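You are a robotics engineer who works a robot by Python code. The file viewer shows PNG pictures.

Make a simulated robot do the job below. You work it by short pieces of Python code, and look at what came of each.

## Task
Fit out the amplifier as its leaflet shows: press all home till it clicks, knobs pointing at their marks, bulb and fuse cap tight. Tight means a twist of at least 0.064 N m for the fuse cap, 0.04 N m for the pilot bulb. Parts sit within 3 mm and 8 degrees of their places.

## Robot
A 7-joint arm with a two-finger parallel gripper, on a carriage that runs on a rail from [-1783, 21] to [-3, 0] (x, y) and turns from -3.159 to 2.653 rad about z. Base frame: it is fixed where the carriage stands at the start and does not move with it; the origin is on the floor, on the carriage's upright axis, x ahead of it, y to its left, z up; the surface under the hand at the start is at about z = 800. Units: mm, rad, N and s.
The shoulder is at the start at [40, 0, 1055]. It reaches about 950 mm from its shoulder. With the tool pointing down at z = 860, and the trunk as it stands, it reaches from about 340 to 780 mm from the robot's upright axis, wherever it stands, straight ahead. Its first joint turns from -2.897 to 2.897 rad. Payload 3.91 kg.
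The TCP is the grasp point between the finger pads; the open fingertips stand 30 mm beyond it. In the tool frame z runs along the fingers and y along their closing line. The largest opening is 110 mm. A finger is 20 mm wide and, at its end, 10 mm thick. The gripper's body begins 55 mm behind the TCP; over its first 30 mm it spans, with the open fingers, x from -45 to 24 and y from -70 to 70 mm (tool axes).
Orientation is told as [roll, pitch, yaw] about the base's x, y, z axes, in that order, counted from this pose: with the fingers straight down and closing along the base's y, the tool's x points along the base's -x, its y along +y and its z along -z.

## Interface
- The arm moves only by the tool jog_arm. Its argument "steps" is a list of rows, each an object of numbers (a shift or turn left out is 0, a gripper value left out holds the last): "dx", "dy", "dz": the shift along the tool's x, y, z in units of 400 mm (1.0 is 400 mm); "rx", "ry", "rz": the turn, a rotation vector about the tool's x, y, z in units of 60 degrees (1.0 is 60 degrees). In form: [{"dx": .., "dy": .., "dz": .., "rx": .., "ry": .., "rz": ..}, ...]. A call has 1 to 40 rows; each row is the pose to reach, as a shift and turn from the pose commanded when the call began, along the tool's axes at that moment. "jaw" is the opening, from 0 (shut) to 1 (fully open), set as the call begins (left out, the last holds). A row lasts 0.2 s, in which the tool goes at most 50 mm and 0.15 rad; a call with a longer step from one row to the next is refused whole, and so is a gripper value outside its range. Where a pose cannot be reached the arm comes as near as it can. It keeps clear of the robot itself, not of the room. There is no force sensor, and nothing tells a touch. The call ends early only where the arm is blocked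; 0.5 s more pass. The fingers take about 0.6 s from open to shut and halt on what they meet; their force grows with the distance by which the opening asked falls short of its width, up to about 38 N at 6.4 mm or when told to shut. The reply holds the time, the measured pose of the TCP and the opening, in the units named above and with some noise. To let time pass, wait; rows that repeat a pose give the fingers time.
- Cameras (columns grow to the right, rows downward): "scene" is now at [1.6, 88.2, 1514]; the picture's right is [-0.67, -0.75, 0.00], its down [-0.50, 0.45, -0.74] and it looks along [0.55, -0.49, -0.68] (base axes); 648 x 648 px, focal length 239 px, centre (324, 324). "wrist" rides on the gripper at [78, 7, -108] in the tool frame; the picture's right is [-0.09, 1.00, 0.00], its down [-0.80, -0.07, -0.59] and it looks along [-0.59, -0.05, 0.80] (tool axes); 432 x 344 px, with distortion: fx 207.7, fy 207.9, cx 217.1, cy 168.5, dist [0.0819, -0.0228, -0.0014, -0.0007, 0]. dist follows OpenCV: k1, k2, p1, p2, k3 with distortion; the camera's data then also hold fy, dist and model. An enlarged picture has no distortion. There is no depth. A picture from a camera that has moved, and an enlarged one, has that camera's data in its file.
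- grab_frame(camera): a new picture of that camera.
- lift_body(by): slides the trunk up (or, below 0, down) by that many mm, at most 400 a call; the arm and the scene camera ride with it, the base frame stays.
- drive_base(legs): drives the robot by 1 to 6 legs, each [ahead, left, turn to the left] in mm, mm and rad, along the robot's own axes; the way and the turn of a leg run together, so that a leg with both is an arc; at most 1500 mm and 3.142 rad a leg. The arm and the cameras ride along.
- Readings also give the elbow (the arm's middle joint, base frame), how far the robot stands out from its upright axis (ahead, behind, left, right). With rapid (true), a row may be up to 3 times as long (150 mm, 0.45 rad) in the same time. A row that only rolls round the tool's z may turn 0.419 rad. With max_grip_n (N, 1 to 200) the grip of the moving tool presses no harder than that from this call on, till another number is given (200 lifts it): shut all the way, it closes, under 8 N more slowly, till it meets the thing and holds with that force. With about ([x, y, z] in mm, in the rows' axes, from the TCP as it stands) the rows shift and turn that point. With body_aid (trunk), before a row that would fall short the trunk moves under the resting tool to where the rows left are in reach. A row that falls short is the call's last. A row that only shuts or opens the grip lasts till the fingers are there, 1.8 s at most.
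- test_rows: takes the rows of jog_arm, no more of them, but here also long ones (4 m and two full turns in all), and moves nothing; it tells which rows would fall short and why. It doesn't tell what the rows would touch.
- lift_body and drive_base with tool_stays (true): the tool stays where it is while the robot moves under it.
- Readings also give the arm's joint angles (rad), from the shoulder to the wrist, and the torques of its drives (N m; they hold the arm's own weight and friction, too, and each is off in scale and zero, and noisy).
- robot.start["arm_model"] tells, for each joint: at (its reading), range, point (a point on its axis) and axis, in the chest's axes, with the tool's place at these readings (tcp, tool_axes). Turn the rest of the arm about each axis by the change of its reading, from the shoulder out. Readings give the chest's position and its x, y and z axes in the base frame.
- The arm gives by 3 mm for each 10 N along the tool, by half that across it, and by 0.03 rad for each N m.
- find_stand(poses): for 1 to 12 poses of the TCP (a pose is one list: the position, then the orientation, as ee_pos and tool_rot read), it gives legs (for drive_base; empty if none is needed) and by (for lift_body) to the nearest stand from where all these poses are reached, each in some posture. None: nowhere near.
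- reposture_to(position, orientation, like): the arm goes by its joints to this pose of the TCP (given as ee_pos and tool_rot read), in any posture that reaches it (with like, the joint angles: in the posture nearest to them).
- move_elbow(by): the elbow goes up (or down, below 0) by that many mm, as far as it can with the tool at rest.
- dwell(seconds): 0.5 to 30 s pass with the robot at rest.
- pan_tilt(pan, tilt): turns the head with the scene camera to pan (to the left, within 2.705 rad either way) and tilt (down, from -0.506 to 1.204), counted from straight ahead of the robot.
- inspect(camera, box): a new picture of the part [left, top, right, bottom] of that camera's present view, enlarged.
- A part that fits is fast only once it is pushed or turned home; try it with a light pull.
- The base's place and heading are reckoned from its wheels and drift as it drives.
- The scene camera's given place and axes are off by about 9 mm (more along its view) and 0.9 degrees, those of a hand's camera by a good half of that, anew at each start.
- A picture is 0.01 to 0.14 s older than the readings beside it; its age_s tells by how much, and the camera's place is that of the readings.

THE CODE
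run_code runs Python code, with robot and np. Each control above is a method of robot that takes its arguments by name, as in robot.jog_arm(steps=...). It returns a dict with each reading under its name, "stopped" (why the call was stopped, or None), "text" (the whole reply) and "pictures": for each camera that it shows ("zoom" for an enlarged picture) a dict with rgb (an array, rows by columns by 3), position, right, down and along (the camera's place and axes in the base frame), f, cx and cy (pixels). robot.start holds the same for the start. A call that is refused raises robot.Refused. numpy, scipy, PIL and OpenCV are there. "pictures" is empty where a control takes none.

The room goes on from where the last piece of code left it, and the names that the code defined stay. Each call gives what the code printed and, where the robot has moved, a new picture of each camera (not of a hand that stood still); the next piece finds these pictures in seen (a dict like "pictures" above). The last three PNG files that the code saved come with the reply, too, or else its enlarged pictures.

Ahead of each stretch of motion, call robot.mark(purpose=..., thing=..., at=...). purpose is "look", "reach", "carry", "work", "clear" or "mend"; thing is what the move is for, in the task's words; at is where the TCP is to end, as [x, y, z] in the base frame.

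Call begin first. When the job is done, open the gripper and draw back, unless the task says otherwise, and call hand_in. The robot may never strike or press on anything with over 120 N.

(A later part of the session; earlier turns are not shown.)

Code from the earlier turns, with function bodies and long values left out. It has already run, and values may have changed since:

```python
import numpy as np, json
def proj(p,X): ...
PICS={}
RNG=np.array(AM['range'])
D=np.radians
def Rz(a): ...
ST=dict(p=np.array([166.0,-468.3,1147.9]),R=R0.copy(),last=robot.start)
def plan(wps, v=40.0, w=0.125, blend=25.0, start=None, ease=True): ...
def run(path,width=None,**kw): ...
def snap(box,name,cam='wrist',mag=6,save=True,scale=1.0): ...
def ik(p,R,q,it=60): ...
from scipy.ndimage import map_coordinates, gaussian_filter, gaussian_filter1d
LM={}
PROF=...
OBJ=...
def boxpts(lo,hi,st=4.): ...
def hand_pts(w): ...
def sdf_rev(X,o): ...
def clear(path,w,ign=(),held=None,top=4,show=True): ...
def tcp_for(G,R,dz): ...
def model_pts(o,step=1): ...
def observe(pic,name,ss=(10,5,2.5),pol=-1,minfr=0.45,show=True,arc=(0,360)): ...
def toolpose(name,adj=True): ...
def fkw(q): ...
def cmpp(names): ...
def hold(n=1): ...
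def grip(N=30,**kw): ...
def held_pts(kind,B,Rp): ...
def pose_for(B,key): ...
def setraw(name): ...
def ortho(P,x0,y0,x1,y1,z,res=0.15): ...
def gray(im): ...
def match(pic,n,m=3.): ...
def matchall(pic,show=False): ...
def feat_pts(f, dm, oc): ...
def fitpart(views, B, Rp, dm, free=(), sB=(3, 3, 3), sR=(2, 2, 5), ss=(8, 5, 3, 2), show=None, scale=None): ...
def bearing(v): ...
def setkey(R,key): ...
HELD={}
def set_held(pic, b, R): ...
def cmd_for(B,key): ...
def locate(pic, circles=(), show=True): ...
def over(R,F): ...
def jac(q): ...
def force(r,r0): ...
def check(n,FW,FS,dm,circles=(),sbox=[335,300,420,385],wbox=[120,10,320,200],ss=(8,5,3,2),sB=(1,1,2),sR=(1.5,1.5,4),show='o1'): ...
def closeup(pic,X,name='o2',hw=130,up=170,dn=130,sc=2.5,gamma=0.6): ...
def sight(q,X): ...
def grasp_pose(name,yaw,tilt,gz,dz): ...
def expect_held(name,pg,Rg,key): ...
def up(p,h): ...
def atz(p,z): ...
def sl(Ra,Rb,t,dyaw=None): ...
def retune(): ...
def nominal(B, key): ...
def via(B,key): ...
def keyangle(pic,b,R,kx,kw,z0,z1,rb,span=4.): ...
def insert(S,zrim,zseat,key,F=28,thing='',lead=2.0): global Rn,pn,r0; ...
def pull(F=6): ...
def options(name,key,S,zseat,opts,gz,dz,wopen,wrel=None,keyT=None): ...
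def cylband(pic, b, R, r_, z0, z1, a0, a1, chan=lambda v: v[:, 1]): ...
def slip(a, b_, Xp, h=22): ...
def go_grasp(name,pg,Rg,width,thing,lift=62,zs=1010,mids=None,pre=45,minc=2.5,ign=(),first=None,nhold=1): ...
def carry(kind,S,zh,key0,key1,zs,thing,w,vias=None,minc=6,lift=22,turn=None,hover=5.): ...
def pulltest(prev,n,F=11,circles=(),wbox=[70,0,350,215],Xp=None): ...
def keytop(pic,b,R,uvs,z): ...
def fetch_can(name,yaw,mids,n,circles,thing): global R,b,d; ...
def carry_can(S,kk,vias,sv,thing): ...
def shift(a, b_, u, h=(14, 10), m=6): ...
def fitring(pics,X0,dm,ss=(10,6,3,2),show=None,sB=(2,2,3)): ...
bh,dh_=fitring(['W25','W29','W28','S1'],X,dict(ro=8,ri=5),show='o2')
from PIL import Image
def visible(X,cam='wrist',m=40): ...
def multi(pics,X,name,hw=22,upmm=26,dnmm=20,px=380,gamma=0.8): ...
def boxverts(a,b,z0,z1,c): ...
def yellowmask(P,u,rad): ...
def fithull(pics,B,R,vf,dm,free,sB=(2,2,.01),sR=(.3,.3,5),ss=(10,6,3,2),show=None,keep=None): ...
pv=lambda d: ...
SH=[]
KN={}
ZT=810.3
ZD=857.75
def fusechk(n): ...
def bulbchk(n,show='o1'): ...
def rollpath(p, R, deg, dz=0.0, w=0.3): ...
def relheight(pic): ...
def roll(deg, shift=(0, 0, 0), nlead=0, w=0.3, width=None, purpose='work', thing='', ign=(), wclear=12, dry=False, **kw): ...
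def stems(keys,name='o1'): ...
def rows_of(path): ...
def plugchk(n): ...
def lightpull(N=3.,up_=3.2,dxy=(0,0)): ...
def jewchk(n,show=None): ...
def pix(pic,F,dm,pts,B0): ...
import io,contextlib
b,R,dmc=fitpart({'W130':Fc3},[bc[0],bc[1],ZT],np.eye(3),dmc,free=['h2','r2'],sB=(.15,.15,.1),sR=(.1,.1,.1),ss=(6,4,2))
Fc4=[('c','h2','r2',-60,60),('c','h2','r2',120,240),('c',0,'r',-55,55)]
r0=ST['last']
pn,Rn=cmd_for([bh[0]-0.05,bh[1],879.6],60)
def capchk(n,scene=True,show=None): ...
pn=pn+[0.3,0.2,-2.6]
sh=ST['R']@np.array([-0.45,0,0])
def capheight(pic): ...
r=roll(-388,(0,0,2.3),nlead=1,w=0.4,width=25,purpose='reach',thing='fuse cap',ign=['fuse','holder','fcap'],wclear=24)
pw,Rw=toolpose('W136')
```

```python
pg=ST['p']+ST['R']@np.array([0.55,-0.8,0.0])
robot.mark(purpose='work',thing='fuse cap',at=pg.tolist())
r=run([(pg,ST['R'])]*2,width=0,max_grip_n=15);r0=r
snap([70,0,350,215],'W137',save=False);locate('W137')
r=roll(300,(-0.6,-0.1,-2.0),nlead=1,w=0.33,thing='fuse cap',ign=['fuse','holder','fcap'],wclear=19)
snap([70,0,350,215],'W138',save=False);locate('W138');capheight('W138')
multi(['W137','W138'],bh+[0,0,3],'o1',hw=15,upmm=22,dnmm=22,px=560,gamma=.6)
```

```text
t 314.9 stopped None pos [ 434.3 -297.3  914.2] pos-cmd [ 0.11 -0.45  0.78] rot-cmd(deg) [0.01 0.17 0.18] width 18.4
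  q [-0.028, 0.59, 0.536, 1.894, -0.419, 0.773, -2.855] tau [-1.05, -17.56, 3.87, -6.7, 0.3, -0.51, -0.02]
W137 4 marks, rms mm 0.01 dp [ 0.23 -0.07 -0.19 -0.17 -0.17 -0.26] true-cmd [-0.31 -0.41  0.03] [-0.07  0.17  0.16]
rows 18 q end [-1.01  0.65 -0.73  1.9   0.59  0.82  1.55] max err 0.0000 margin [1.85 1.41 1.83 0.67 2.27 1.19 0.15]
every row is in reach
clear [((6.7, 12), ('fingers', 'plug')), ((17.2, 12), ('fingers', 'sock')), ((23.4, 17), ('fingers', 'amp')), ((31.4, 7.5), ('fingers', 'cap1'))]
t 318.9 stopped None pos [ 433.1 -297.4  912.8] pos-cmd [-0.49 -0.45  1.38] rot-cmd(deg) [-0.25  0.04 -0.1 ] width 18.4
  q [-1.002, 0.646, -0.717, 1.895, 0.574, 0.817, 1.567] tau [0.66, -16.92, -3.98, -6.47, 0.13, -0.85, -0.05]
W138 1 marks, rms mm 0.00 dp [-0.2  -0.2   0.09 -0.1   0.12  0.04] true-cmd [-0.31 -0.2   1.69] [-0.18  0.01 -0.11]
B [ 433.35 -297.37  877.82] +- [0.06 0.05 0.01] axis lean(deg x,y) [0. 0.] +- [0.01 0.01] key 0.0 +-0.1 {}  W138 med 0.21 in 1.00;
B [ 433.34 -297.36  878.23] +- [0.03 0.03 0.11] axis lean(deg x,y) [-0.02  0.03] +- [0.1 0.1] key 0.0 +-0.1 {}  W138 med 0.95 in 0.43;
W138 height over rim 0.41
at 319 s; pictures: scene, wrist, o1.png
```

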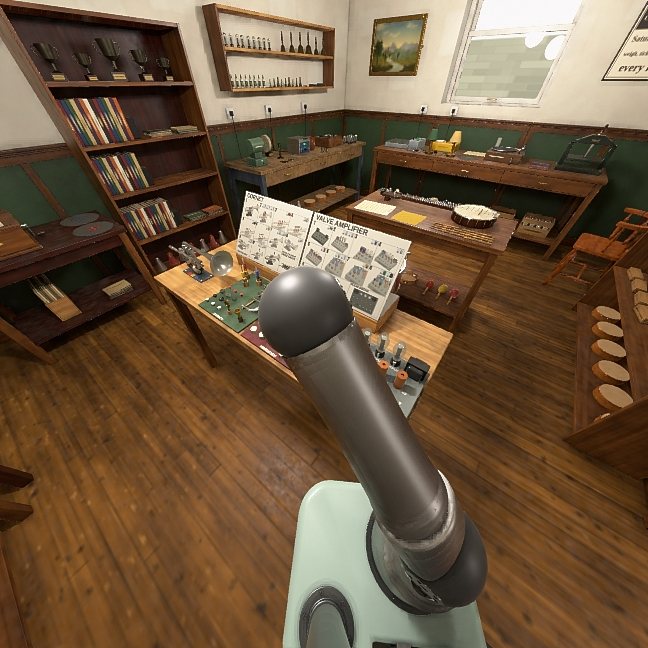

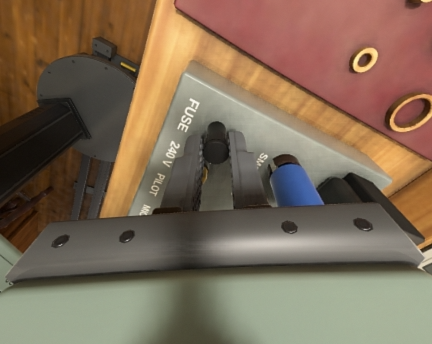

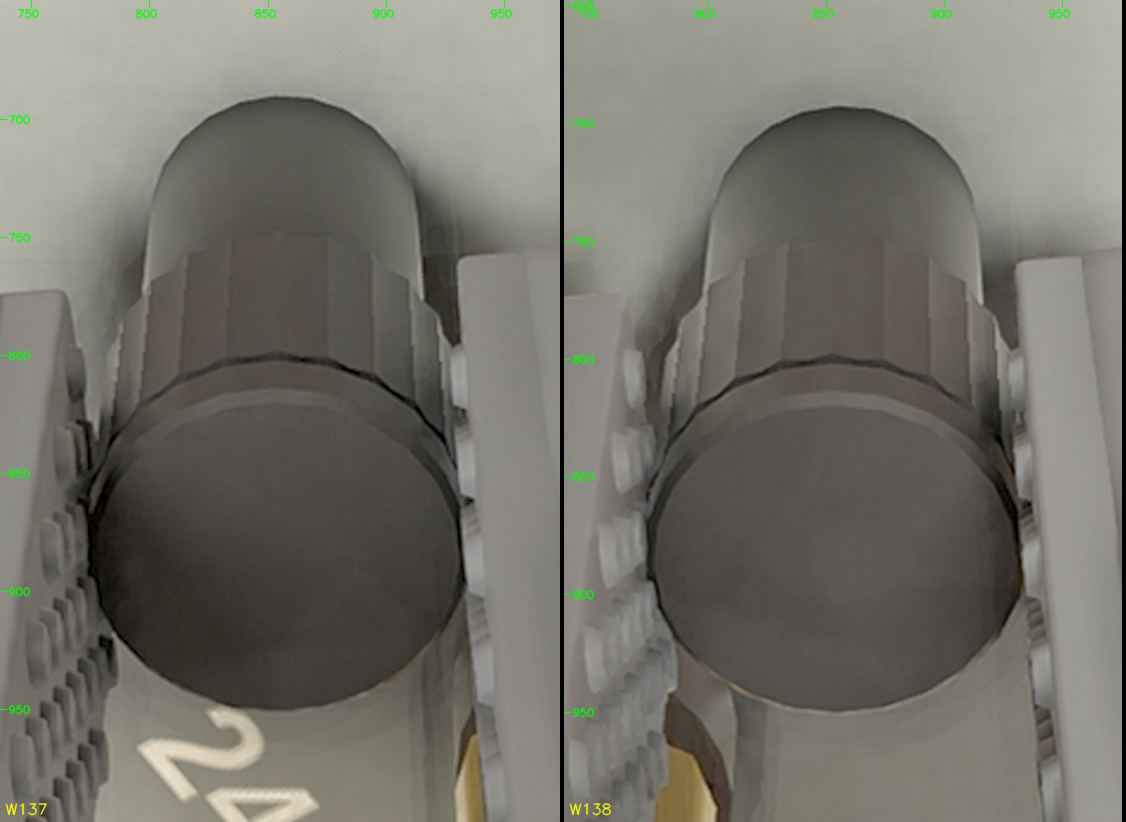

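```python
print(ST['last']['time_s'],ST['last']['joint angles'])
r=roll(72,(0.3,0,-0.3),nlead=0,w=0.2,thing='fuse cap',ign=['fuse','holder','fcap'],wclear=19)
snap([70,0,350,215],'W139',save=False);locate('W139');capheight('W139')
def flutes(pic,nf=24):
    P=PICS[pic];pw,Rw=toolpose(pic)
    with contextlib.redirect_stdout(io.StringIO()):
        b,R,d=fitpart({pic:Fc4},pw+Rw@np.array([0,0,35.]),np.eye(3),dmc,sB=(1.5,1.5,.5),sR=(.1,.1,.1),ss=(8,5,3,2))
    a0=bearing(Rw[:,0]);a=np.arange(-60,60,0.25);A,Z=np.meshgrid(D(a+a0),np.linspace(3,11,16),indexing='ij')
    uv=proj(P,np.stack([9.5*np.cos(A),9.5*np.sin(A),Z],-1).reshape(-1,3)+b)
    v=map_coordinates(P['rgb'].mean(2),[uv[:,1],uv[:,0]],order=1).reshape(len(a),-1).mean(1);g=np.abs(gaussian_filter1d(v,2,order=1))
    pk=[a[i] for i in range(6,len(a)-6) if g[i]==g[i-6:i+7].max() and g[i]>0.35*g[20:-20].max()]
    z=(g*np.exp(1j*D(a)*nf)).sum();print(pic,'flute edges in the hand',pk,'phase %.1f deg'%((np.degrees(np.angle(z))/nf)%(360/nf)))
for k in['W137','W138','W139']: flutes(k)
multi(['W138','W139'],bh+[0,0,3],'o1',hw=15,upmm=22,dnmm=22,px=560,gamma=.6)
```

```text
318.9 [-1.002, 0.646, -0.717, 1.895, 0.574, 0.817, 1.567]
rows 8 q end [-1.18  0.78 -0.99  1.9   0.82  0.93  2.63] max err 0.0000 margin [1.69 1.28 1.58 0.67 2.04 1.07 0.37]
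every row is in reach
clear [((8.5, 7), ('fingers', 'plug')), ((18.6, 7), ('fingers', 'sock')), ((23.1, 7), ('fingers', 'amp')), ((31.4, 5.5), ('fingers', 'cap1'))]
t 320.8 stopped None pos [ 433.2 -297.8  912.4] pos-cmd [-0.69 -0.85  1.28] rot-cmd(deg) [-0.38 -0.42  0.1 ] width 18.1
  q [-1.18, 0.777, -0.988, 1.901, 0.822, 0.925, 2.63] tau [-0.58, -15.54, -4.62, -4.25, 0.15, 0.35, 0.15]
W139 4 marks, rms mm 0.24 dp [ 0.87 -0.34 -0.29 -0.13 -0.35  1.68] true-cmd [ 0.03 -0.67  0.76] [-0.41 -0.38  0.22]
B [ 434.03 -297.68  877.82] +- [0.05 0.06 0.01] axis lean(deg x,y) [-0. -0.] +- [0.01 0.01] key 360.0 +-0.1 {}  W139 med 0.10 in 0.98;
B [ 434.03 -297.67  877.94] +- [0.03 0.03 0.1 ] axis lean(deg x,y) [-0.    0.02] +- [0.1  0.09] key 0.0 +-0.1 {}  W139 med 0.46 in 0.73;
W139 height over rim 0.12
W137 flute edges in the hand [np.float64(-51.25), np.float64(-35.75), np.float64(25.25), np.float64(40.5), np.float64(55.75)] phase 9.9 deg
W138 flute edges in the hand [np.float64(-53.25), np.float64(-50.5), np.float64(-35.0), np.float64(10.75), np.float64(26.0), np.float64(41.5), np.float64(44.25), np.float64(57.25)] phase 10.6 deg
W139 flute edges in the hand [np.float64(-52.0), np.float64(-36.5), np.float64(24.5), np.float64(40.0), np.float64(55.5)] phase 9.3 deg
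at 321 s; pictures: scene, wrist, o1.png
```

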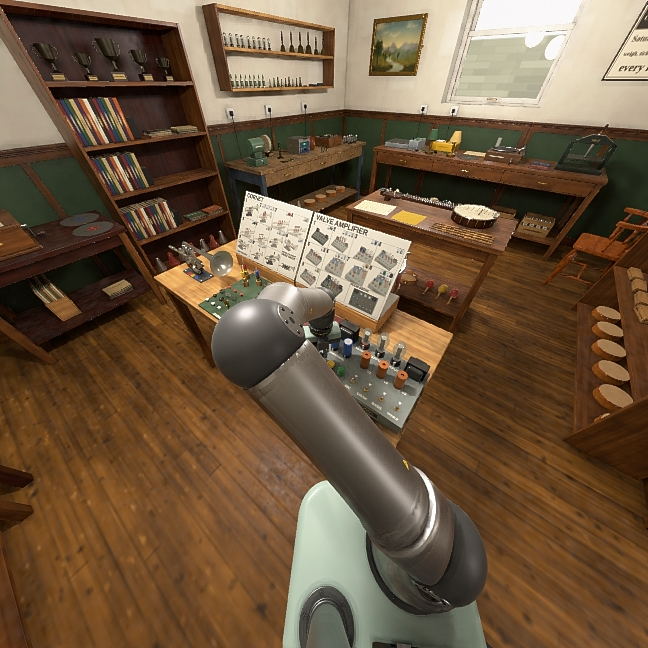

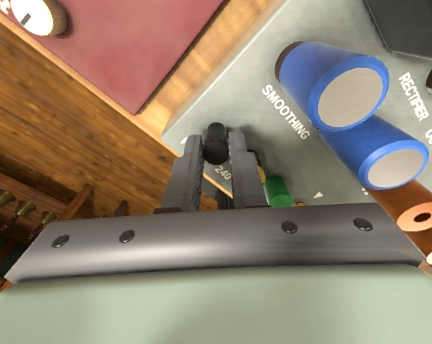

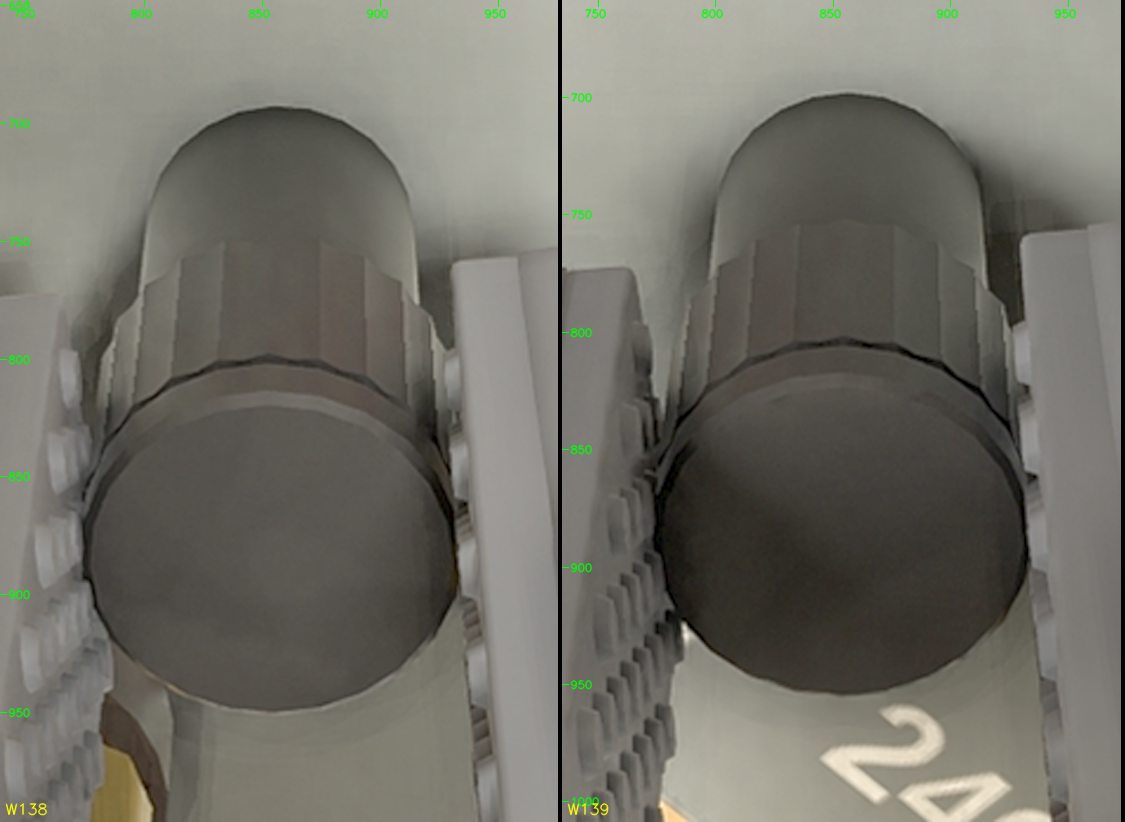

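```python
r=roll(7,(0,0,0),nlead=0,w=0.12,thing='fuse cap',ign=['fuse','holder','fcap'],wclear=19)
snap([70,0,350,215],'W140',save=False);locate('W140');capheight('W140')
for k in['W139','W140']: flutes(k)
multi(['W139','W140'],bh+[0,0,3],'o1',hw=15,upmm=22,dnmm=22,px=480,gamma=.6)
```

```text
rows 3 q end [-1.19  0.8  -1.01  1.9   0.84  0.95  2.74] max err 0.0000 margin [1.67 1.26 1.56 0.67 2.02 1.06 0.26]
every row is in reach
clear [((7.7, 2), ('fingers', 'plug')), ((17.7, 2), ('fingers', 'sock')), ((23.1, 2), ('fingers', 'amp')), ((32.3, 0), ('fingers', 'cap1'))]
t 321.7 stopped None pos [ 434.2 -297.4  912.2] pos-cmd [ 0.31 -0.45  1.08] rot-cmd(deg) [-0.26 -0.15  0.22] width 18.4
  q [-1.192, 0.792, -1.011, 1.897, 0.841, 0.942, 2.738] tau [-0.46, -16.09, -4.59, -3.84, 0.03, 0.5, 0.07]
W140 4 marks, rms mm 0.08 dp [ 0.55 -0.13 -0.32 -0.08 -0.35  1.61] true-cmd [ 0.48 -0.9   1.22] [-0.32 -0.24  0.25]
B [ 433.98 -297.37  877.82] +- [0.06 0.06 0.01] axis lean(deg x,y) [-0. -0.] +- [0.01 0.01] key 360.0 +-0.1 {}  W140 med 0.23 in 0.98;
B [ 433.98 -297.38  878.19] +- [0.03 0.03 0.1 ] axis lean(deg x,y) [-0.01 -0.01] +- [0.1  0.09] key 360.0 +-0.1 {}  W140 med 0.40 in 0.81;
W140 height over rim 0.37
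W139 flute edges in the hand [np.float64(-52.0), np.float64(-36.5), np.float64(24.5), np.float64(40.0), np.float64(55.5)] phase 9.3 deg
W140 flute edges in the hand [np.float64(-58.5), np.float64(-43.5), np.float64(-28.5), np.float64(16.5), np.float64(31.5), np.float64(46.75), np.float64(49.5)] phase 1.6 deg
at 322 s; pictures: scene, wrist, o1.png
```

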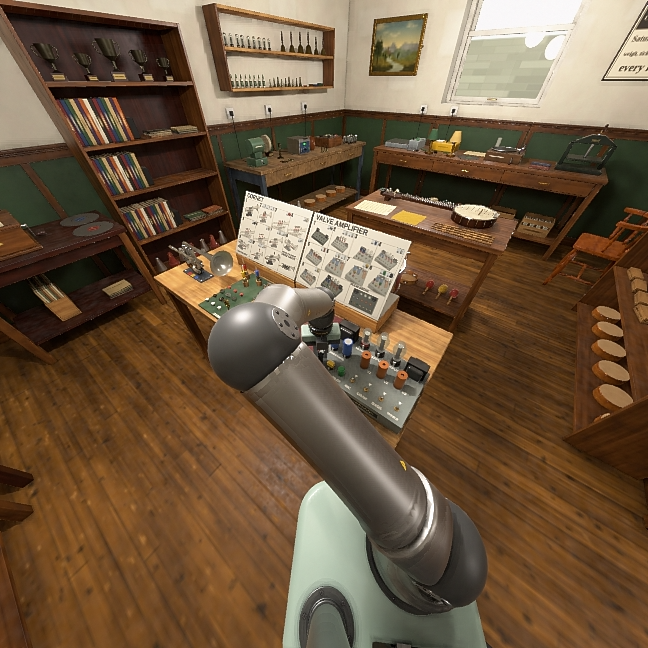

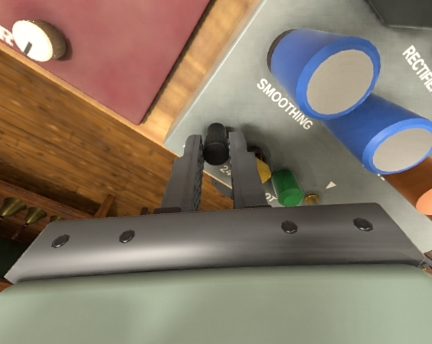

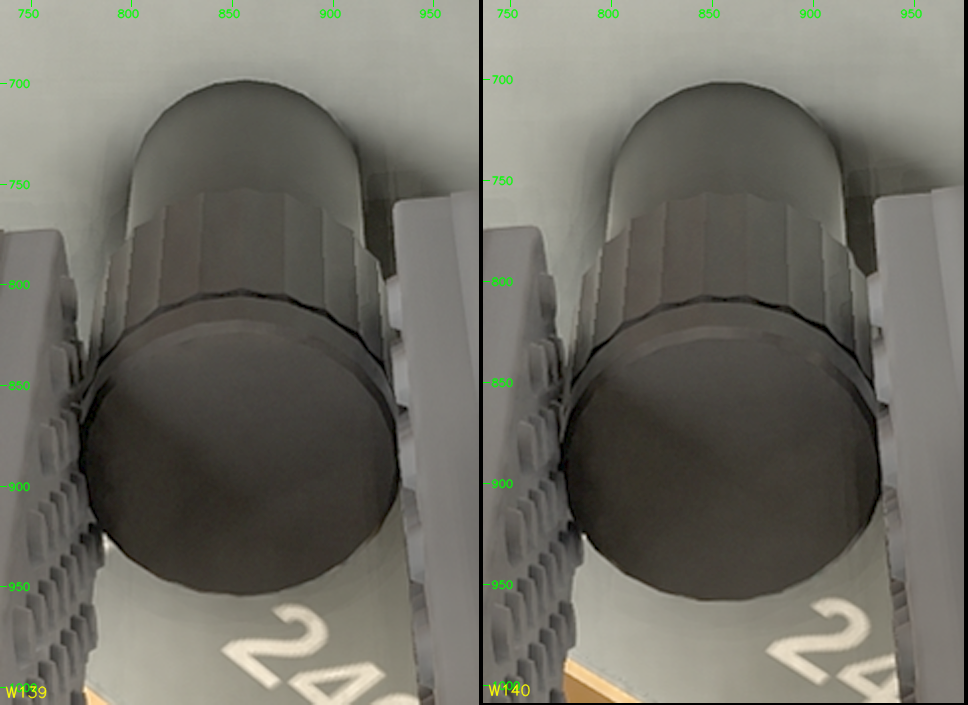

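```python
OBJ['fcap']=('fcap',bh[0],bh[1],bh[2]+0.25)
def pointer(pic,C,r0_=3.,r1=10.,a0=0,a1=360):
    # bearing of the dark line on a knob's top (C = centre of the top face)
    P=PICS[pic];a=np.arange(a0,a1,0.5);A,Rr=np.meshgrid(D(a),np.linspace(r0_,r1,12),indexing='ij');g=P['rgb'].mean(2);v=0
    for off in(-0.9,-0.45,0,0.45,0.9):
        uv=proj(P,np.stack([Rr*np.cos(A)-off*np.sin(A),Rr*np.sin(A)+off*np.cos(A),0*A],-1).reshape(-1,3)+C)
        v=v+map_coordinates(g,[uv[:,1],uv[:,0]],order=1).reshape(len(a),-1).mean(1)/5
    i=v.argmin();w=np.clip((v[i]+np.median(v))/2-v,0,None);z=(w*np.exp(1j*D(a))).sum()
    return round(float(np.degrees(np.angle(z))%360),1)
for n,pics in dict(knob1=['W46','W2','S2'],knob2=['W23','W2','S2'],knob3=['W51','W23','W2','S2'],knob4=['W135','S2']).items():
    print(n,[(k,pointer(k,KN[n]*[1,1,0]+[0,0,829.4])) for k in pics if k=='S2' or k in[v[0] for v in visible(KN[n]+[0,0,19.],m=60)]])
for i,t in enumerate(['tMic','tGram','tBass','tTreb']): print(t,bearing(LM[t][:3]-SH[i]))
print(bearing(-ST['R'][:,0]),ST['last']['joint angles'])
multi(['W46','S2'],KN['knob1']+[0,0,10],'a',hw=19,upmm=20,dnmm=20,px=300)
```

```text
knob1 [('W46', 68.9), ('W2', 68.9), ('S2', 67.7)]
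knob2 [('W23', 270.2), ('W2', 270.3), ('S2', 270.3)]
knob3 [('W23', 155.7), ('W2', 155.2), ('S2', 156.4)]
knob4 [('S2', 78.9)]
tMic 269.106341421166
tGram 269.14440371838765
tBass 269.13635935550144
tTreb 269.38131184426385
131.78955982327352 [-1.192, 0.792, -1.011, 1.897, 0.841, 0.942, 2.738]
at 322 s; pictures: a.png
```

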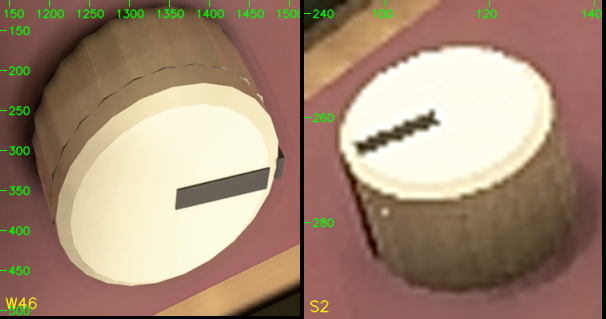

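```python
PTR=dict(knob1=68.9,knob2=270.2,knob3=155.7,knob4=78.9);AIM=269.25
def simseq(seq):
    q=np.array(ST['last']['joint angles']);p,R=ST['p'].copy(),ST['R'].copy();H=dict(HELD)
    def leg(q,p,R,p1,R1,turn):
        Rm=Rz(D(turn/2))@R if turn is not None else sl(R,R1,.5)
        path=plan([(atz(p,945),R),(atz((p+p1)/2,950),Rm),(atz(p1,max(p1[2]+35,900)),R1),(p1,R1)],start=(p,R),w=0.14,ease=False);E=0;M=np.full(7,9.)
        for pp,RR in path:
            q,e=ik(pp,RR,q);E=max(E,e);M=np.minimum(M,np.minimum(q-RNG[:,0],RNG[:,1]-q))
        return q,E,M,len(path)
    for name,yaw,tilt,si,turn in seq:
        pg,Rg=grasp_pose(name,yaw,tilt,11,24);expect_held(name,pg,Rg,PTR[name])
        q,E,M,n=leg(q,p,R,pg,Rg,None);c1=clear([(pg,Rg)],36,ign=[name],top=2,show=False)
        print(name,'pick',q.round(2),'err %.3f margin %.2f(j%d) rows %d'%(E,M.min(),M.argmin()+1,n),[(v[0],k) for v,k in c1])
        pt,Rt=nominal([SH[si][0],SH[si][1],ZD+1],AIM);q,E,M,n=leg(q,pg,Rg,pt,Rt,turn);c2=clear([(pt,Rt)],36,ign=[name],top=2,show=False)
        print('   place',si,'yaw %.0f'%(yaw+turn),q.round(2),'err %.3f margin %.2f(j%d) rows %d'%(E,M.min(),M.argmin()+1,n),[(v[0],k) for v,k in c2],'sight',min(sight(q,SH[si]+[0,0,12]).values()))
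        p,R=pt,Rt
    HELD.update(H)
simseq([('knob4',-215,0,0,190.4),('knob3',-28,0,1,113.6),('knob1',5,15,3,-159.6),('knob2',-55,6,2,-1)])
print();simseq([('knob4',-215,0,0,190.4),('knob3',-45,0,1,113.6),('knob1',5,15,2,-159.6),('knob2',-55,4,3,-1)])
Image.new('RGB',(8,8)).save('x.png')
```

```text
knob4 pick [-1.15  1.06 -0.85  1.46  0.88  1.02  2.82] err 0.000 margin 0.16(j7) rows 7 [(4.6, ('fingers', 'mat')), (11.9, ('fingers', 'table'))]
   place 0 yaw -25 [-0.54  0.4  -0.29  2.24  0.23  0.53 -0.51] err 0.000 margin 0.14(j7) rows 28 [(5.4, ('fingers', 'amp')), (10.6, ('fingers', 'shaft0'))] sight 7
knob3 pick [-0.75  1.06 -0.25  1.1   0.25  1.01 -0.03] err 0.000 margin 0.34(j4) rows 12 [(4.6, ('fingers', 'mat')), (11.9, ('fingers', 'table'))]
   place 1 yaw 86 [-0.11  0.33  0.08  2.35 -0.06  0.47 -2.27] err 0.000 margin 0.21(j4) rows 18 [(5.4, ('fingers', 'amp')), (11.0, ('fingers', 'shaft1'))] sight 5
knob1 pick [-0.7   1.23 -0.11  0.73  0.26  0.95 -0.56] err 0.000 margin 0.23(j4) rows 16 [(2.2, ('fingers', 'mat')), (9.5, ('fingers', 'table'))]
   place 3 yaw -155 [-1.13  0.53 -1.12  2.51  0.47  0.48  1.31] err 0.000 margin 0.06(j4) rows 24 [(3.0, ('fingers', 'amp')), (10.4, ('fingers', 'shaft3'))] sight -35
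knob2 pick [-0.86  1.2  -0.44  0.85  0.39  1.07  0.48] err 0.000 margin 0.08(j4) rows 17 [(3.6, ('fingers', 'mat')), (9.8, ('fingers', 'knob1'))]
   place 2 yaw -56 [-0.57  0.27 -0.54  2.52  0.45  0.31 -0.4 ] err 0.000 margin 0.05(j4) rows 16 [(4.3, ('fingers', 'amp')), (11.0, ('fingers', 'shaft2'))] sight -5

knob4 pick [-1.15  1.06 -0.85  1.46  0.88  1.02  2.82] err 0.000 margin 0.16(j7) rows 7 [(4.6, ('fingers', 'mat')), (11.9, ('fingers', 'table'))]
   place 0 yaw -25 [-0.54  0.4  -0.29  2.24  0.23  0.53 -0.51] err 0.000 margin 0.14(j7) rows 28 [(5.4, ('fingers', 'amp')), (10.6, ('fingers', 'shaft0'))] sight 7
knob3 pick [-0.78  1.06 -0.3   1.1   0.31  1.02  0.23] err 0.000 margin 0.34(j4) rows 12 [(4.6, ('fingers', 'mat')), (11.9, ('fingers', 'table'))]
   place 1 yaw 69 [-0.17  0.32  0.02  2.35 -0.01  0.47 -2.02] err 0.000 margin 0.21(j4) rows 18 [(5.4, ('fingers', 'amp')), (10.8, ('fingers', 'shaft1'))] sight 5
knob1 pick [-0.7   1.23 -0.11  0.73  0.26  0.95 -0.56] err 0.000 margin 0.23(j4) rows 16 [(2.2, ('fingers', 'mat')), (9.5, ('fingers', 'table'))]
   place 2 yaw -155 [-1.2   0.6  -1.09  2.4   0.51  0.58  1.39] err 0.000 margin 0.16(j4) rows 24 [(3.0, ('fingers', 'amp')), (10.4, ('fingers', 'shaft2'))] sight -22
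knob2 pick [-0.85  1.22 -0.44  0.8   0.41  1.13  0.47] err 0.000 margin 0.18(j4) rows 16 [(3.9, ('fingers', 'mat')), (9.9, ('fingers', 'knob1'))]
   place 3 yaw -56 [-0.51  0.24 -0.61  2.57  0.46  0.33 -0.57] err 0.017 margin 0.00(j4) rows 18 [(4.7, ('fingers', 'amp')), (11.0, ('fingers', 'shaft3'))] sight 1
at 322 s; pictures: x.png
```

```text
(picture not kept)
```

```python
PROF['knob']=[(0,13.2),(17.5,13.2),(19,11.5)]
pg,Rg=grasp_pose('knob4',-213,0,11,24);pg=pg+[0,0.2,-0.3]
p0,Rc=ST['p'].copy(),ST['R'].copy()
mids=[(np.array([480,-285,938.]),sl(Rc,Rg,0.4)),(np.array([566,-262,902.]),sl(Rc,Rg,0.97))]
r=go_grasp('knob4',pg,Rg,35,'knob',lift=22,mids=mids,pre=30,minc=1.5,nhold=1,ign=['fuse'])
Fk=[('c',19,'rt',0,355),('c',17.5,'r2',0,355),('c',0,'r',-55,55)];dmk=dict(rt=11.5,r2=12.95,r=13.0)
def knobpick(n,name,show='o1'):
    snap([0,0,432,215],'W'+n,save=False);locate('W'+n,[k for k in['knob1','knob2','knob3','knob4','ringf'] if k!=name and (k not in OBJ or OBJ[k][3]<820)])
    pw,Rw=toolpose('W'+n)
    b,R,d=fitpart({'W'+n:Fk},KN[name]*[1,1,0]+[0,0,ZT],np.eye(3),dmk,sB=(1.5,1.5,.3),sR=(.1,.1,.1),ss=(14,8,4,2),show=show)
    a=pointer('W'+n,b+[0,0,19.1]);print('in tool',Rw.T@(b-pw),'moved',b-KN[name],'pointer',a);return b,R,a
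b,R,a=knobpick('141','knob4')
```

```text
rows 10 q end [-1.14  1.06 -0.84  1.46  0.87  1.02  2.78] max err 0.0001 margin [1.65 1.   1.54 0.67 1.99 0.94 0.21]
every row is in reach
clear [((2.4, 1.5), ('fingers', 'fcap')), ((3.2, 0), ('fingers', 'plug')), ((3.5, 9), ('fingers', 'knob4')), ((4.3, 9), ('fingers', 'mat'))]
t 324.4 stopped None pos [ 578.4 -257.8  844.6] pos-cmd [-0.45 -0.08  0.  ] rot-cmd(deg) [-0.    0.21 -0.21] width 35.4
  q [-1.147, 1.068, -0.853, 1.461, 0.881, 1.026, 2.782] tau [-0.12, -23.39, -6.46, -5.5, -0.12, -0.02, 0.02]
W141 1 marks, rms mm 0.01 dp [ 0.24 -0.59  0.06 -0.23 -0.09 -0.02] true-cmd [-0.3  -0.26  0.05] [ 0.    0.2  -0.13]
B [ 578.9  -258.65  810.13] +- [0.1  0.08 0.19] axis lean(deg x,y) [-0.01 -0.01] +- [0.09 0.09] key 360.0 +-0.1 {}  W141 med 0.45 in 0.76;
in tool [ 0.76  0.31 34.53] moved [-0.15  0.17 -0.19] pointer 78.8
at 324 s; pictures: scene, wrist, o1.png
```

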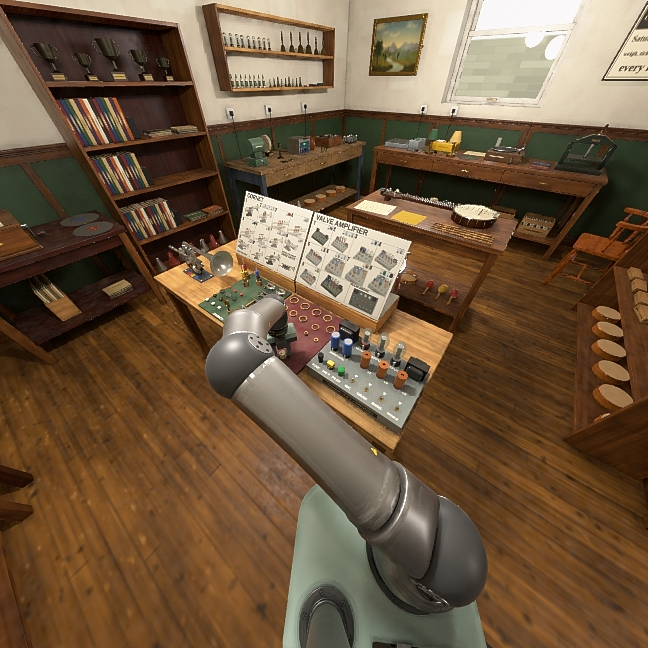

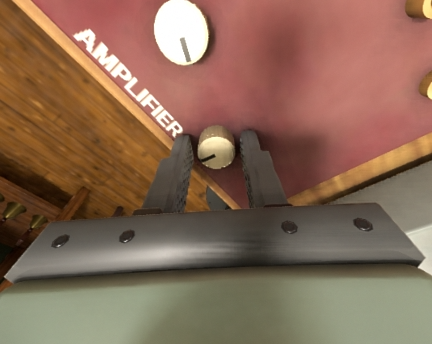

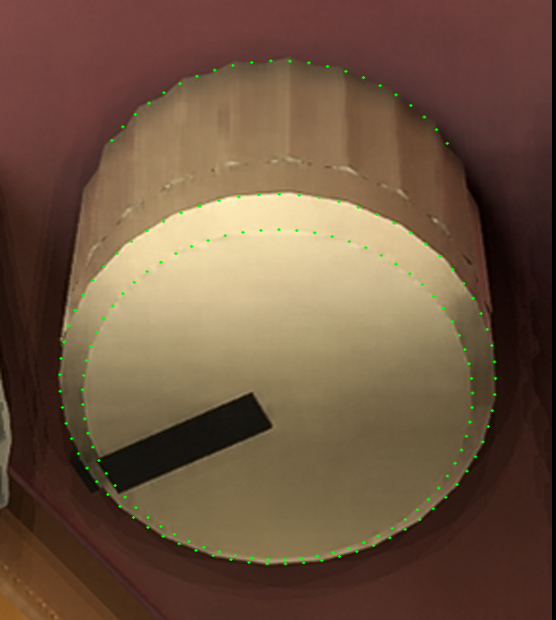

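```python
Fk2=[('c',19,'rt',0,355),('c',17.5,'r2',-55,55),('c',17.5,'r2',125,235),('c',0,'r',-50,50)]
def knobgrip(n,name,b0):
    pw,Rw=toolpose('W%d'%(int(n)-1));e=Rw.T@(b0+[0,0,11]-pw)
    pg=ST['p']+ST['R']@np.array([np.clip(e[0],-1.5,1.5)*0.8,e[1],0.0])
    run([(pg,ST['R'])]*2,width=0,max_grip_n=30)
    snap([0,0,432,215],'W'+n,save=False);locate('W'+n,[k for k in['knob1','knob2','knob3','knob4','ringf'] if k!=name and (k not in OBJ or OBJ[k][3]<820)])
    pw,Rw=toolpose('W'+n)
    b,R,d=fitpart({'W'+n:Fk2},b0,np.eye(3),dmk,sB=(1.5,1.5,.3),sR=(.4,.4,.1),ss=(10,6,4,2))
    a=pointer('W'+n,b+R[:,2]*19.1);set_held('W'+n,b,setkey(R,a));print('in tool',HELD['B'],'pointer',a);return a
def knobchk(n,si,show='o1',sz=.3):
    snap([70,0,350,215],'W'+n,save=False);locate('W'+n)
    pw,Rw=toolpose('W'+n);X=pw+Rw@HELD['B']
    b,R,d=fitpart({'W'+n:Fk2},X,Rw@HELD['R'],dmk,sB=(1,1,sz),sR=(.5,.5,.01),ss=(10,6,4,2) if sz>1 else (6,4,2))
    a=pointer('W'+n,b+R[:,2]*19.1);print('hand-based',X-SH[si],'offset',b-SH[si],'in tool',Rw.T@(b-pw),'pointer',a)
    if show: multi(['W'+n],b+[0,0,4],show,hw=24,upmm=30,dnmm=26,px=520,gamma=.8)
    return b,setkey(R,a)
a=knobgrip('142','knob4',b)
IGN=[('held','knob4'),('fingers','knob4'),('held','shaft0'),('fingers','mat')]
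r=carry('knob',SH[0],873.7,a,AIM,905,'knob',26,vias=[([566,-261,866],0.1),([480,-272,904],0.45),([380,-288,906],0.8),([316,-295,900],0.98)],lift=15,hover=2.8,minc=4,turn=(AIM-a)%360)
b,R=knobchk('143',0)
```

```text
t 325.8 stopped None pos [ 578.5 -257.8  844.8] pos-cmd [-0.66  0.51  0.2 ] rot-cmd(deg) [-0.    0.21 -0.21] width 24.9
  q [-1.147, 1.068, -0.853, 1.461, 0.881, 1.026, 2.782] tau [0.32, -22.76, -6.1, -5.19, 0.0, -0.13, -0.02]
W142 1 marks, rms mm 0.00 dp [ 0.36 -0.32  0.08 -0.12 -0.14 -0.03] true-cmd [-0.42  0.62  0.2 ] [ 0.01  0.19 -0.13]
B [ 579.11 -258.01  810.14] +- [0.13 0.12 0.2 ] axis lean(deg x,y) [0.06 0.03] +- [0.26 0.25] key 360.0 +-0.1 {}  W142 med 0.39 in 0.72;
in tool [ 0.58 -0.01 34.66] pointer 79.0
rows 28 q end [-0.55  0.36 -0.31  2.23  0.2   0.57 -0.52] max err 0.0001 margin [1.71 1.   1.7  0.33 1.99 0.96 0.22]
every row is in reach
clear [((9.0, 15), ('held', 'fcap')), ((10.8, 23.5), ('held', 'jewel')), ((11.5, 27), ('fingers', 'shaft0')), ((14.0, 16), ('fingers', 'fcap'))]
t 331.9 stopped None pos [ 310.5 -296.   909.5] pos-cmd [ 1.47 -0.95 -1.26] rot-cmd(deg) [-0.1  -0.13  0.02] width 24.9
  q [-0.532, 0.358, -0.284, 2.232, 0.187, 0.567, -0.51] tau [0.08, -14.16, -1.14, -5.84, -0.06, -0.02, 0.01]
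W143 4 marks, rms mm 0.03 dp [ 0.16  0.01 -0.11  0.16 -0.06 -0.5 ] true-cmd [ 1.43 -0.73 -0.68] [-0.13 -0.14 -0.01]
B [ 310.12 -295.63  875.4 ] +- [0.14 0.11 0.2 ] axis lean(deg x,y) [-0.13  0.08] +- [0.29 0.24] key 269.2 +-0.0 {}  W143 med 0.35 in 0.79;
hand-based [ 1.32  0.09 17.62] offset [ 1.34  0.1  17.6 ] in tool [ 0.57  0.02 34.68] pointer 267.7
at 332 s; pictures: scene, wrist, o1.png
```

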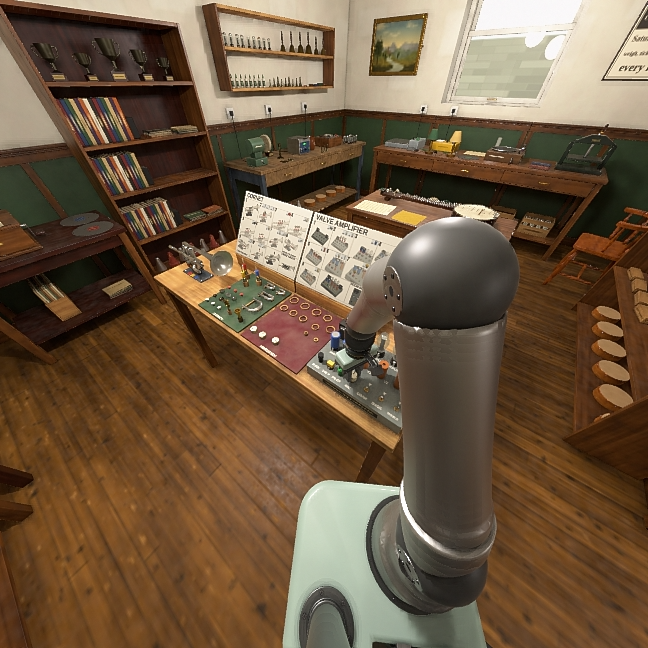

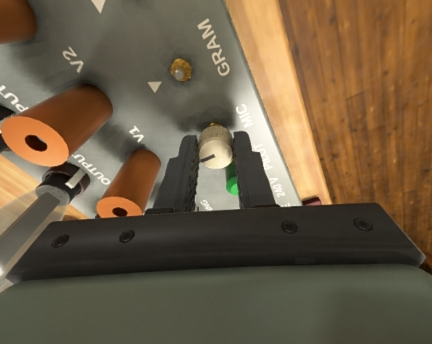

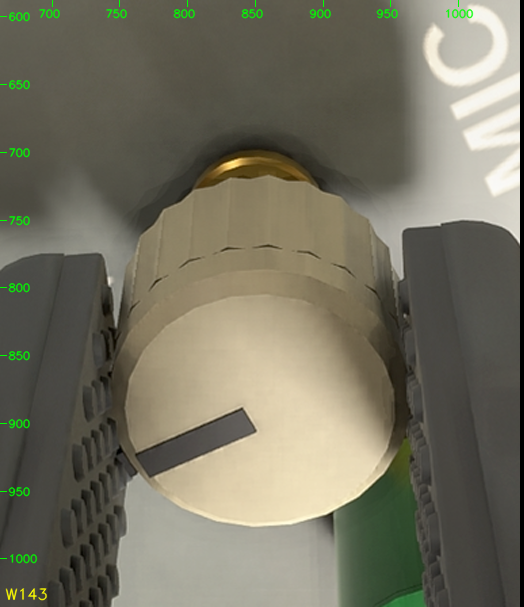

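```python
snap([325,350,380,405],'S143',cam='scene',save=False);locate('S143')
FkS=[('c',17.5,'r2',0,110),('c',0,'r',10,75),('s',2,15,'r',(1,))]
b2,R2,d=fitpart({'W143':Fk2,'S143':FkS},b,R,dmk,sB=(1,1,1.5),sR=(.3,.3,.01),ss=(6,4,2),show='o2');print(b2-SH[0])
assert np.linalg.norm(b2-b)<0.7
set_held('W143',(b+b2)/2,setkey(R,268.7))
r=insert(SH[0],873.7,ZD+3.3,AIM,F=22,thing='knob',lead=0.9)
b,R=knobchk('144',0)
```

```text
S143 9 marks, rms mm 0.02 dp [-0.07 -0.05 -0.    0.02  0.06  0.01] 
B [ 310.06 -295.6   875.49] +- [0.12 0.1  0.21] axis lean(deg x,y) [-0.11  0.06] +- [0.22 0.19] key 267.7 +-0.0 {}  W143 med 0.36 in 0.79; S143 med 0.20 in 0.89;
[ 1.28  0.13 17.69]
t 333.5 stopped None pos [ 307.7 -295.8  896.1] pos-cmd [-0.1  -0.58  6.34] rot-cmd(deg) [-0.26 -0.47 -0.24] width 24.9
  q [-0.511, 0.389, -0.265, 2.241, 0.206, 0.525, -0.536] tau [-0.35, -7.78, 0.12, -1.28, 0.02, 0.01, -0.01]
  force on tool about [-0.4 -1.3 17.8] dtau [-0.43  6.38  1.26  4.56  0.08  0.03 -0.02]
W144 4 marks, rms mm 0.05 dp [ 0.7  -0.42 -0.94  0.78  0.02  0.38] true-cmd [ 1.36 -0.71  5.68] [-0.25 -0.44 -0.15]
B [ 308.88 -295.8   860.75] +- [0.14 0.12 0.2 ] axis lean(deg x,y) [-0.17  0.02] +- [0.3  0.24] key 269.1 +-0.0 {}  W144 med 0.38 in 0.80;
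hand-based [ 0.1  -0.06  3.01] offset [ 0.1  -0.06  2.95] in tool [ 0.6   0.02 34.69] pointer 268.1
at 334 s; pictures: scene, wrist, o2.png, o1.png
```

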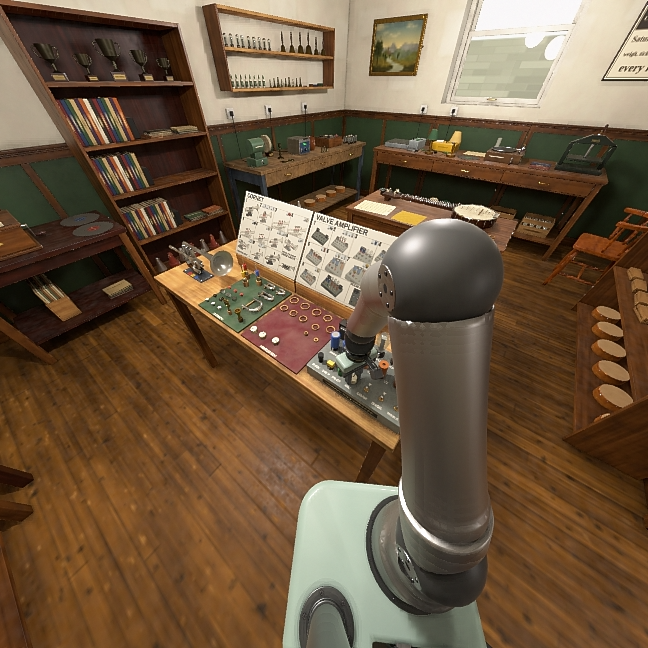

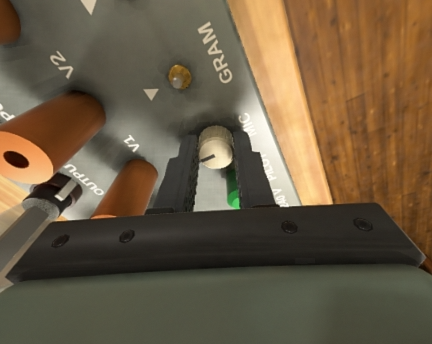

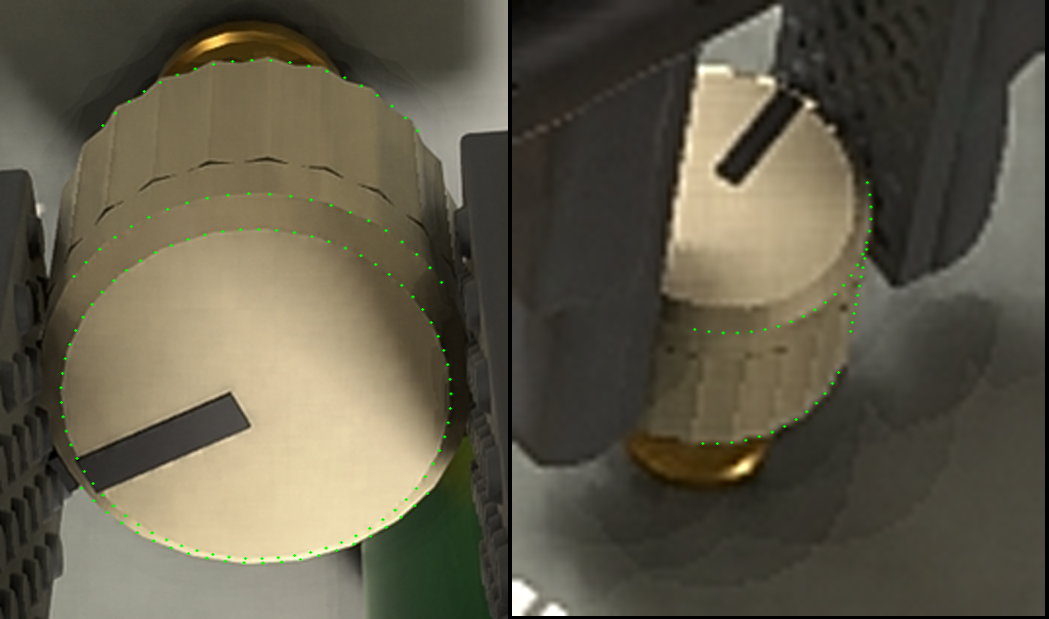

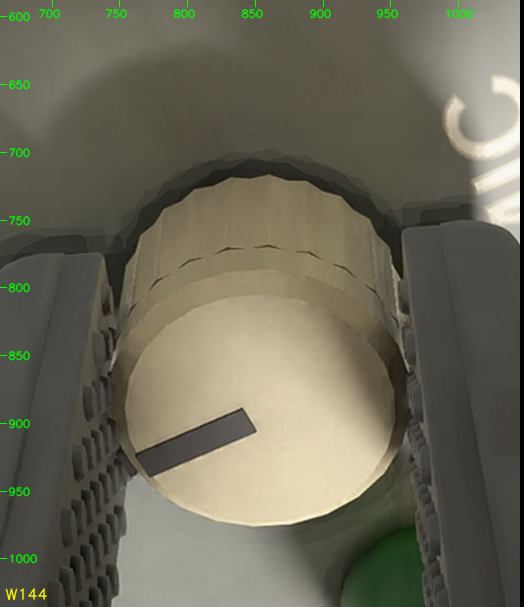

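```python
def gentle(prev,n,si,stretch=1.8,upoff=-0.6):
    pa,_=toolpose(prev);p=pn.copy();p[2]=pa[2]-upoff+stretch
    r=run(plan([(p,Rn,6)]));force(r,r0)
    b,R=knobchk(n,si,show=None);pb,_=toolpose('W'+n);print('hand rose',pb-pa,'(free would be %.1f)'%stretch);return b,R
b,R=gentle('W144','145',0)
multi(['W144','W145'],SH[0]+[0,0,8],'o1',hw=22,upmm=26,dnmm=24,px=420,gamma=.8)
```

```text
t 334.5 stopped None pos [ 307.7 -295.7  896.1] pos-cmd [-0.1  -0.48 -1.74] rot-cmd(deg) [-0.32 -0.32 -0.24] width 24.9
  q [-0.513, 0.386, -0.267, 2.244, 0.201, 0.525, -0.532] tau [-0.55, -17.32, -0.46, -5.28, -0.07, 0.78, -0.02]
  force on tool about [ 2.1 -4.2 -9.1] dtau [-0.63 -3.16  0.68  0.56 -0.01  0.8  -0.03]
W145 4 marks, rms mm 0.03 dp [ 1.16 -0.45 -1.01  0.54 -0.29  0.13] true-cmd [ 1.4  -0.6  -2.22] [-0.33 -0.35 -0.16]
B [ 308.86 -295.75  860.93] +- [0.14 0.12 0.2 ] axis lean(deg x,y) [-0.03  0.03] +- [0.3  0.24] key 269.1 +-0.0 {}  W145 med 0.36 in 0.77;
hand-based [ 0.09 -0.    3.19] offset [ 0.08 -0.01  3.13] in tool [ 0.6   0.01 34.69] pointer 268.0
hand rose [0.04 0.1  0.18] (free would be 1.8)
at 335 s; pictures: scene, wrist, o1.png
```

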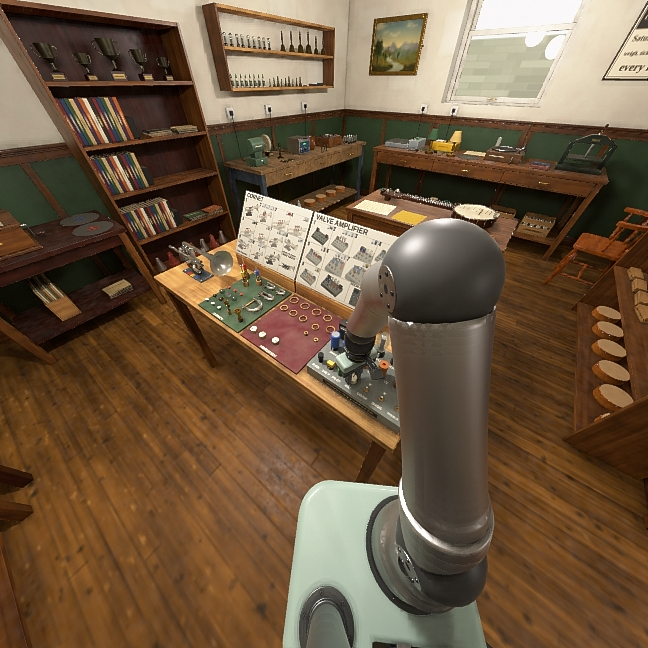

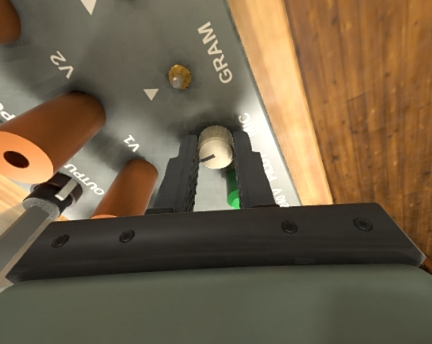

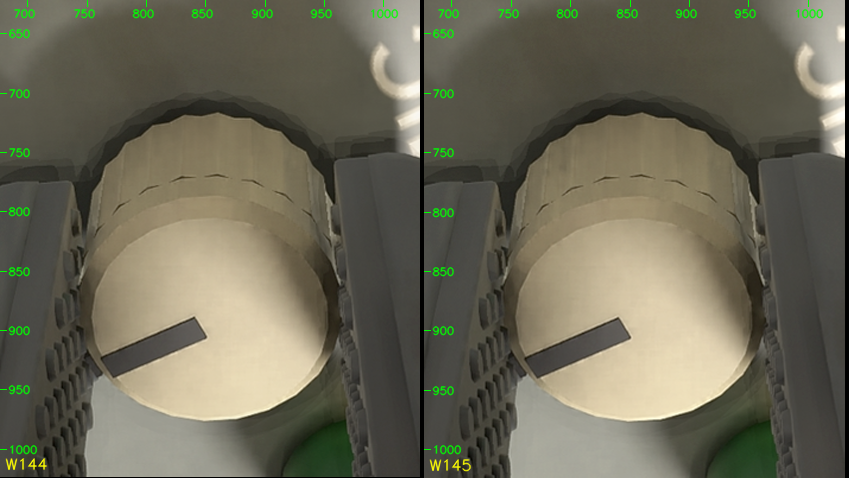

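```python
def knobgo(name,yaw,tilt,ddz=0.,zs=945,tipz=11):
    pg,Rg=grasp_pose(name,yaw,tilt,tipz,24);pg=pg+[-0.2,-0.2,ddz]
    p0,Rc=ST['p'].copy(),ST['R'].copy();u=(pg-p0)*[1,1,0];L=np.linalg.norm(u);u/=L
    L1=(470-p0[0])/u[0]
    mids=[(atz(p0+u*32,zs-4),sl(Rc,Rg,0.08)),(atz(p0+u*L1,zs),sl(Rc,Rg,0.9*L1/L+0.03)),(atz(pg-u*12,pg[2]+58),sl(Rc,Rg,0.98))]
    return go_grasp(name,pg,Rg,35,'knob',lift=26,mids=mids,pre=30,minc=1.8,nhold=1,ign=['fuse'])
OBJ['knob4']=('knob',SH[0][0],SH[0][1],ZD+3.1)
r=knobgo('knob3',-35,0,ddz=-0.4)
b,R,a=knobpick('146','knob3')
```

```text
rows 15 q end [-0.76  1.06 -0.25  1.1   0.26  1.01  0.09] max err 0.0001 margin [2.1  1.   2.27 0.33 2.6  0.95 2.47]
every row is in reach
clear [((4.0, 14), ('fingers', 'knob3')), ((4.2, 1), ('fingers', 'knob4')), ((4.2, 14), ('fingers', 'mat')), ((9.8, 0), ('fingers', 'amp'))]
t 338.2 stopped None pos [ 642.1 -286.5  845.8] pos-cmd [0.01 0.35 1.3 ] rot-cmd(deg) [-0.27 -0.09  0.22] width 35.0
  q [-0.756, 1.056, -0.246, 1.103, 0.25, 1.009, 0.089] tau [-0.05, -26.4, -1.73, -7.24, 0.0, -0.21, -0.07]
W146 1 marks, rms mm 0.00 dp [ 0.05  0.04 -0.05  0.05 -0.02  0.03] true-cmd [0.16 0.12 0.36] [-0.26 -0.08  0.23]
B [ 642.38 -287.51  810.15] +- [0.09 0.08 0.18] axis lean(deg x,y) [-0. -0.] +- [0.09 0.09] key 0.0 +-0.1 {}  W146 med 0.38 in 0.78;
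in tool [-0.43 -0.46 34.72] moved [-0.11  0.04 -0.53] pointer 156.1
at 338 s; pictures: scene, wrist, o1.png
```

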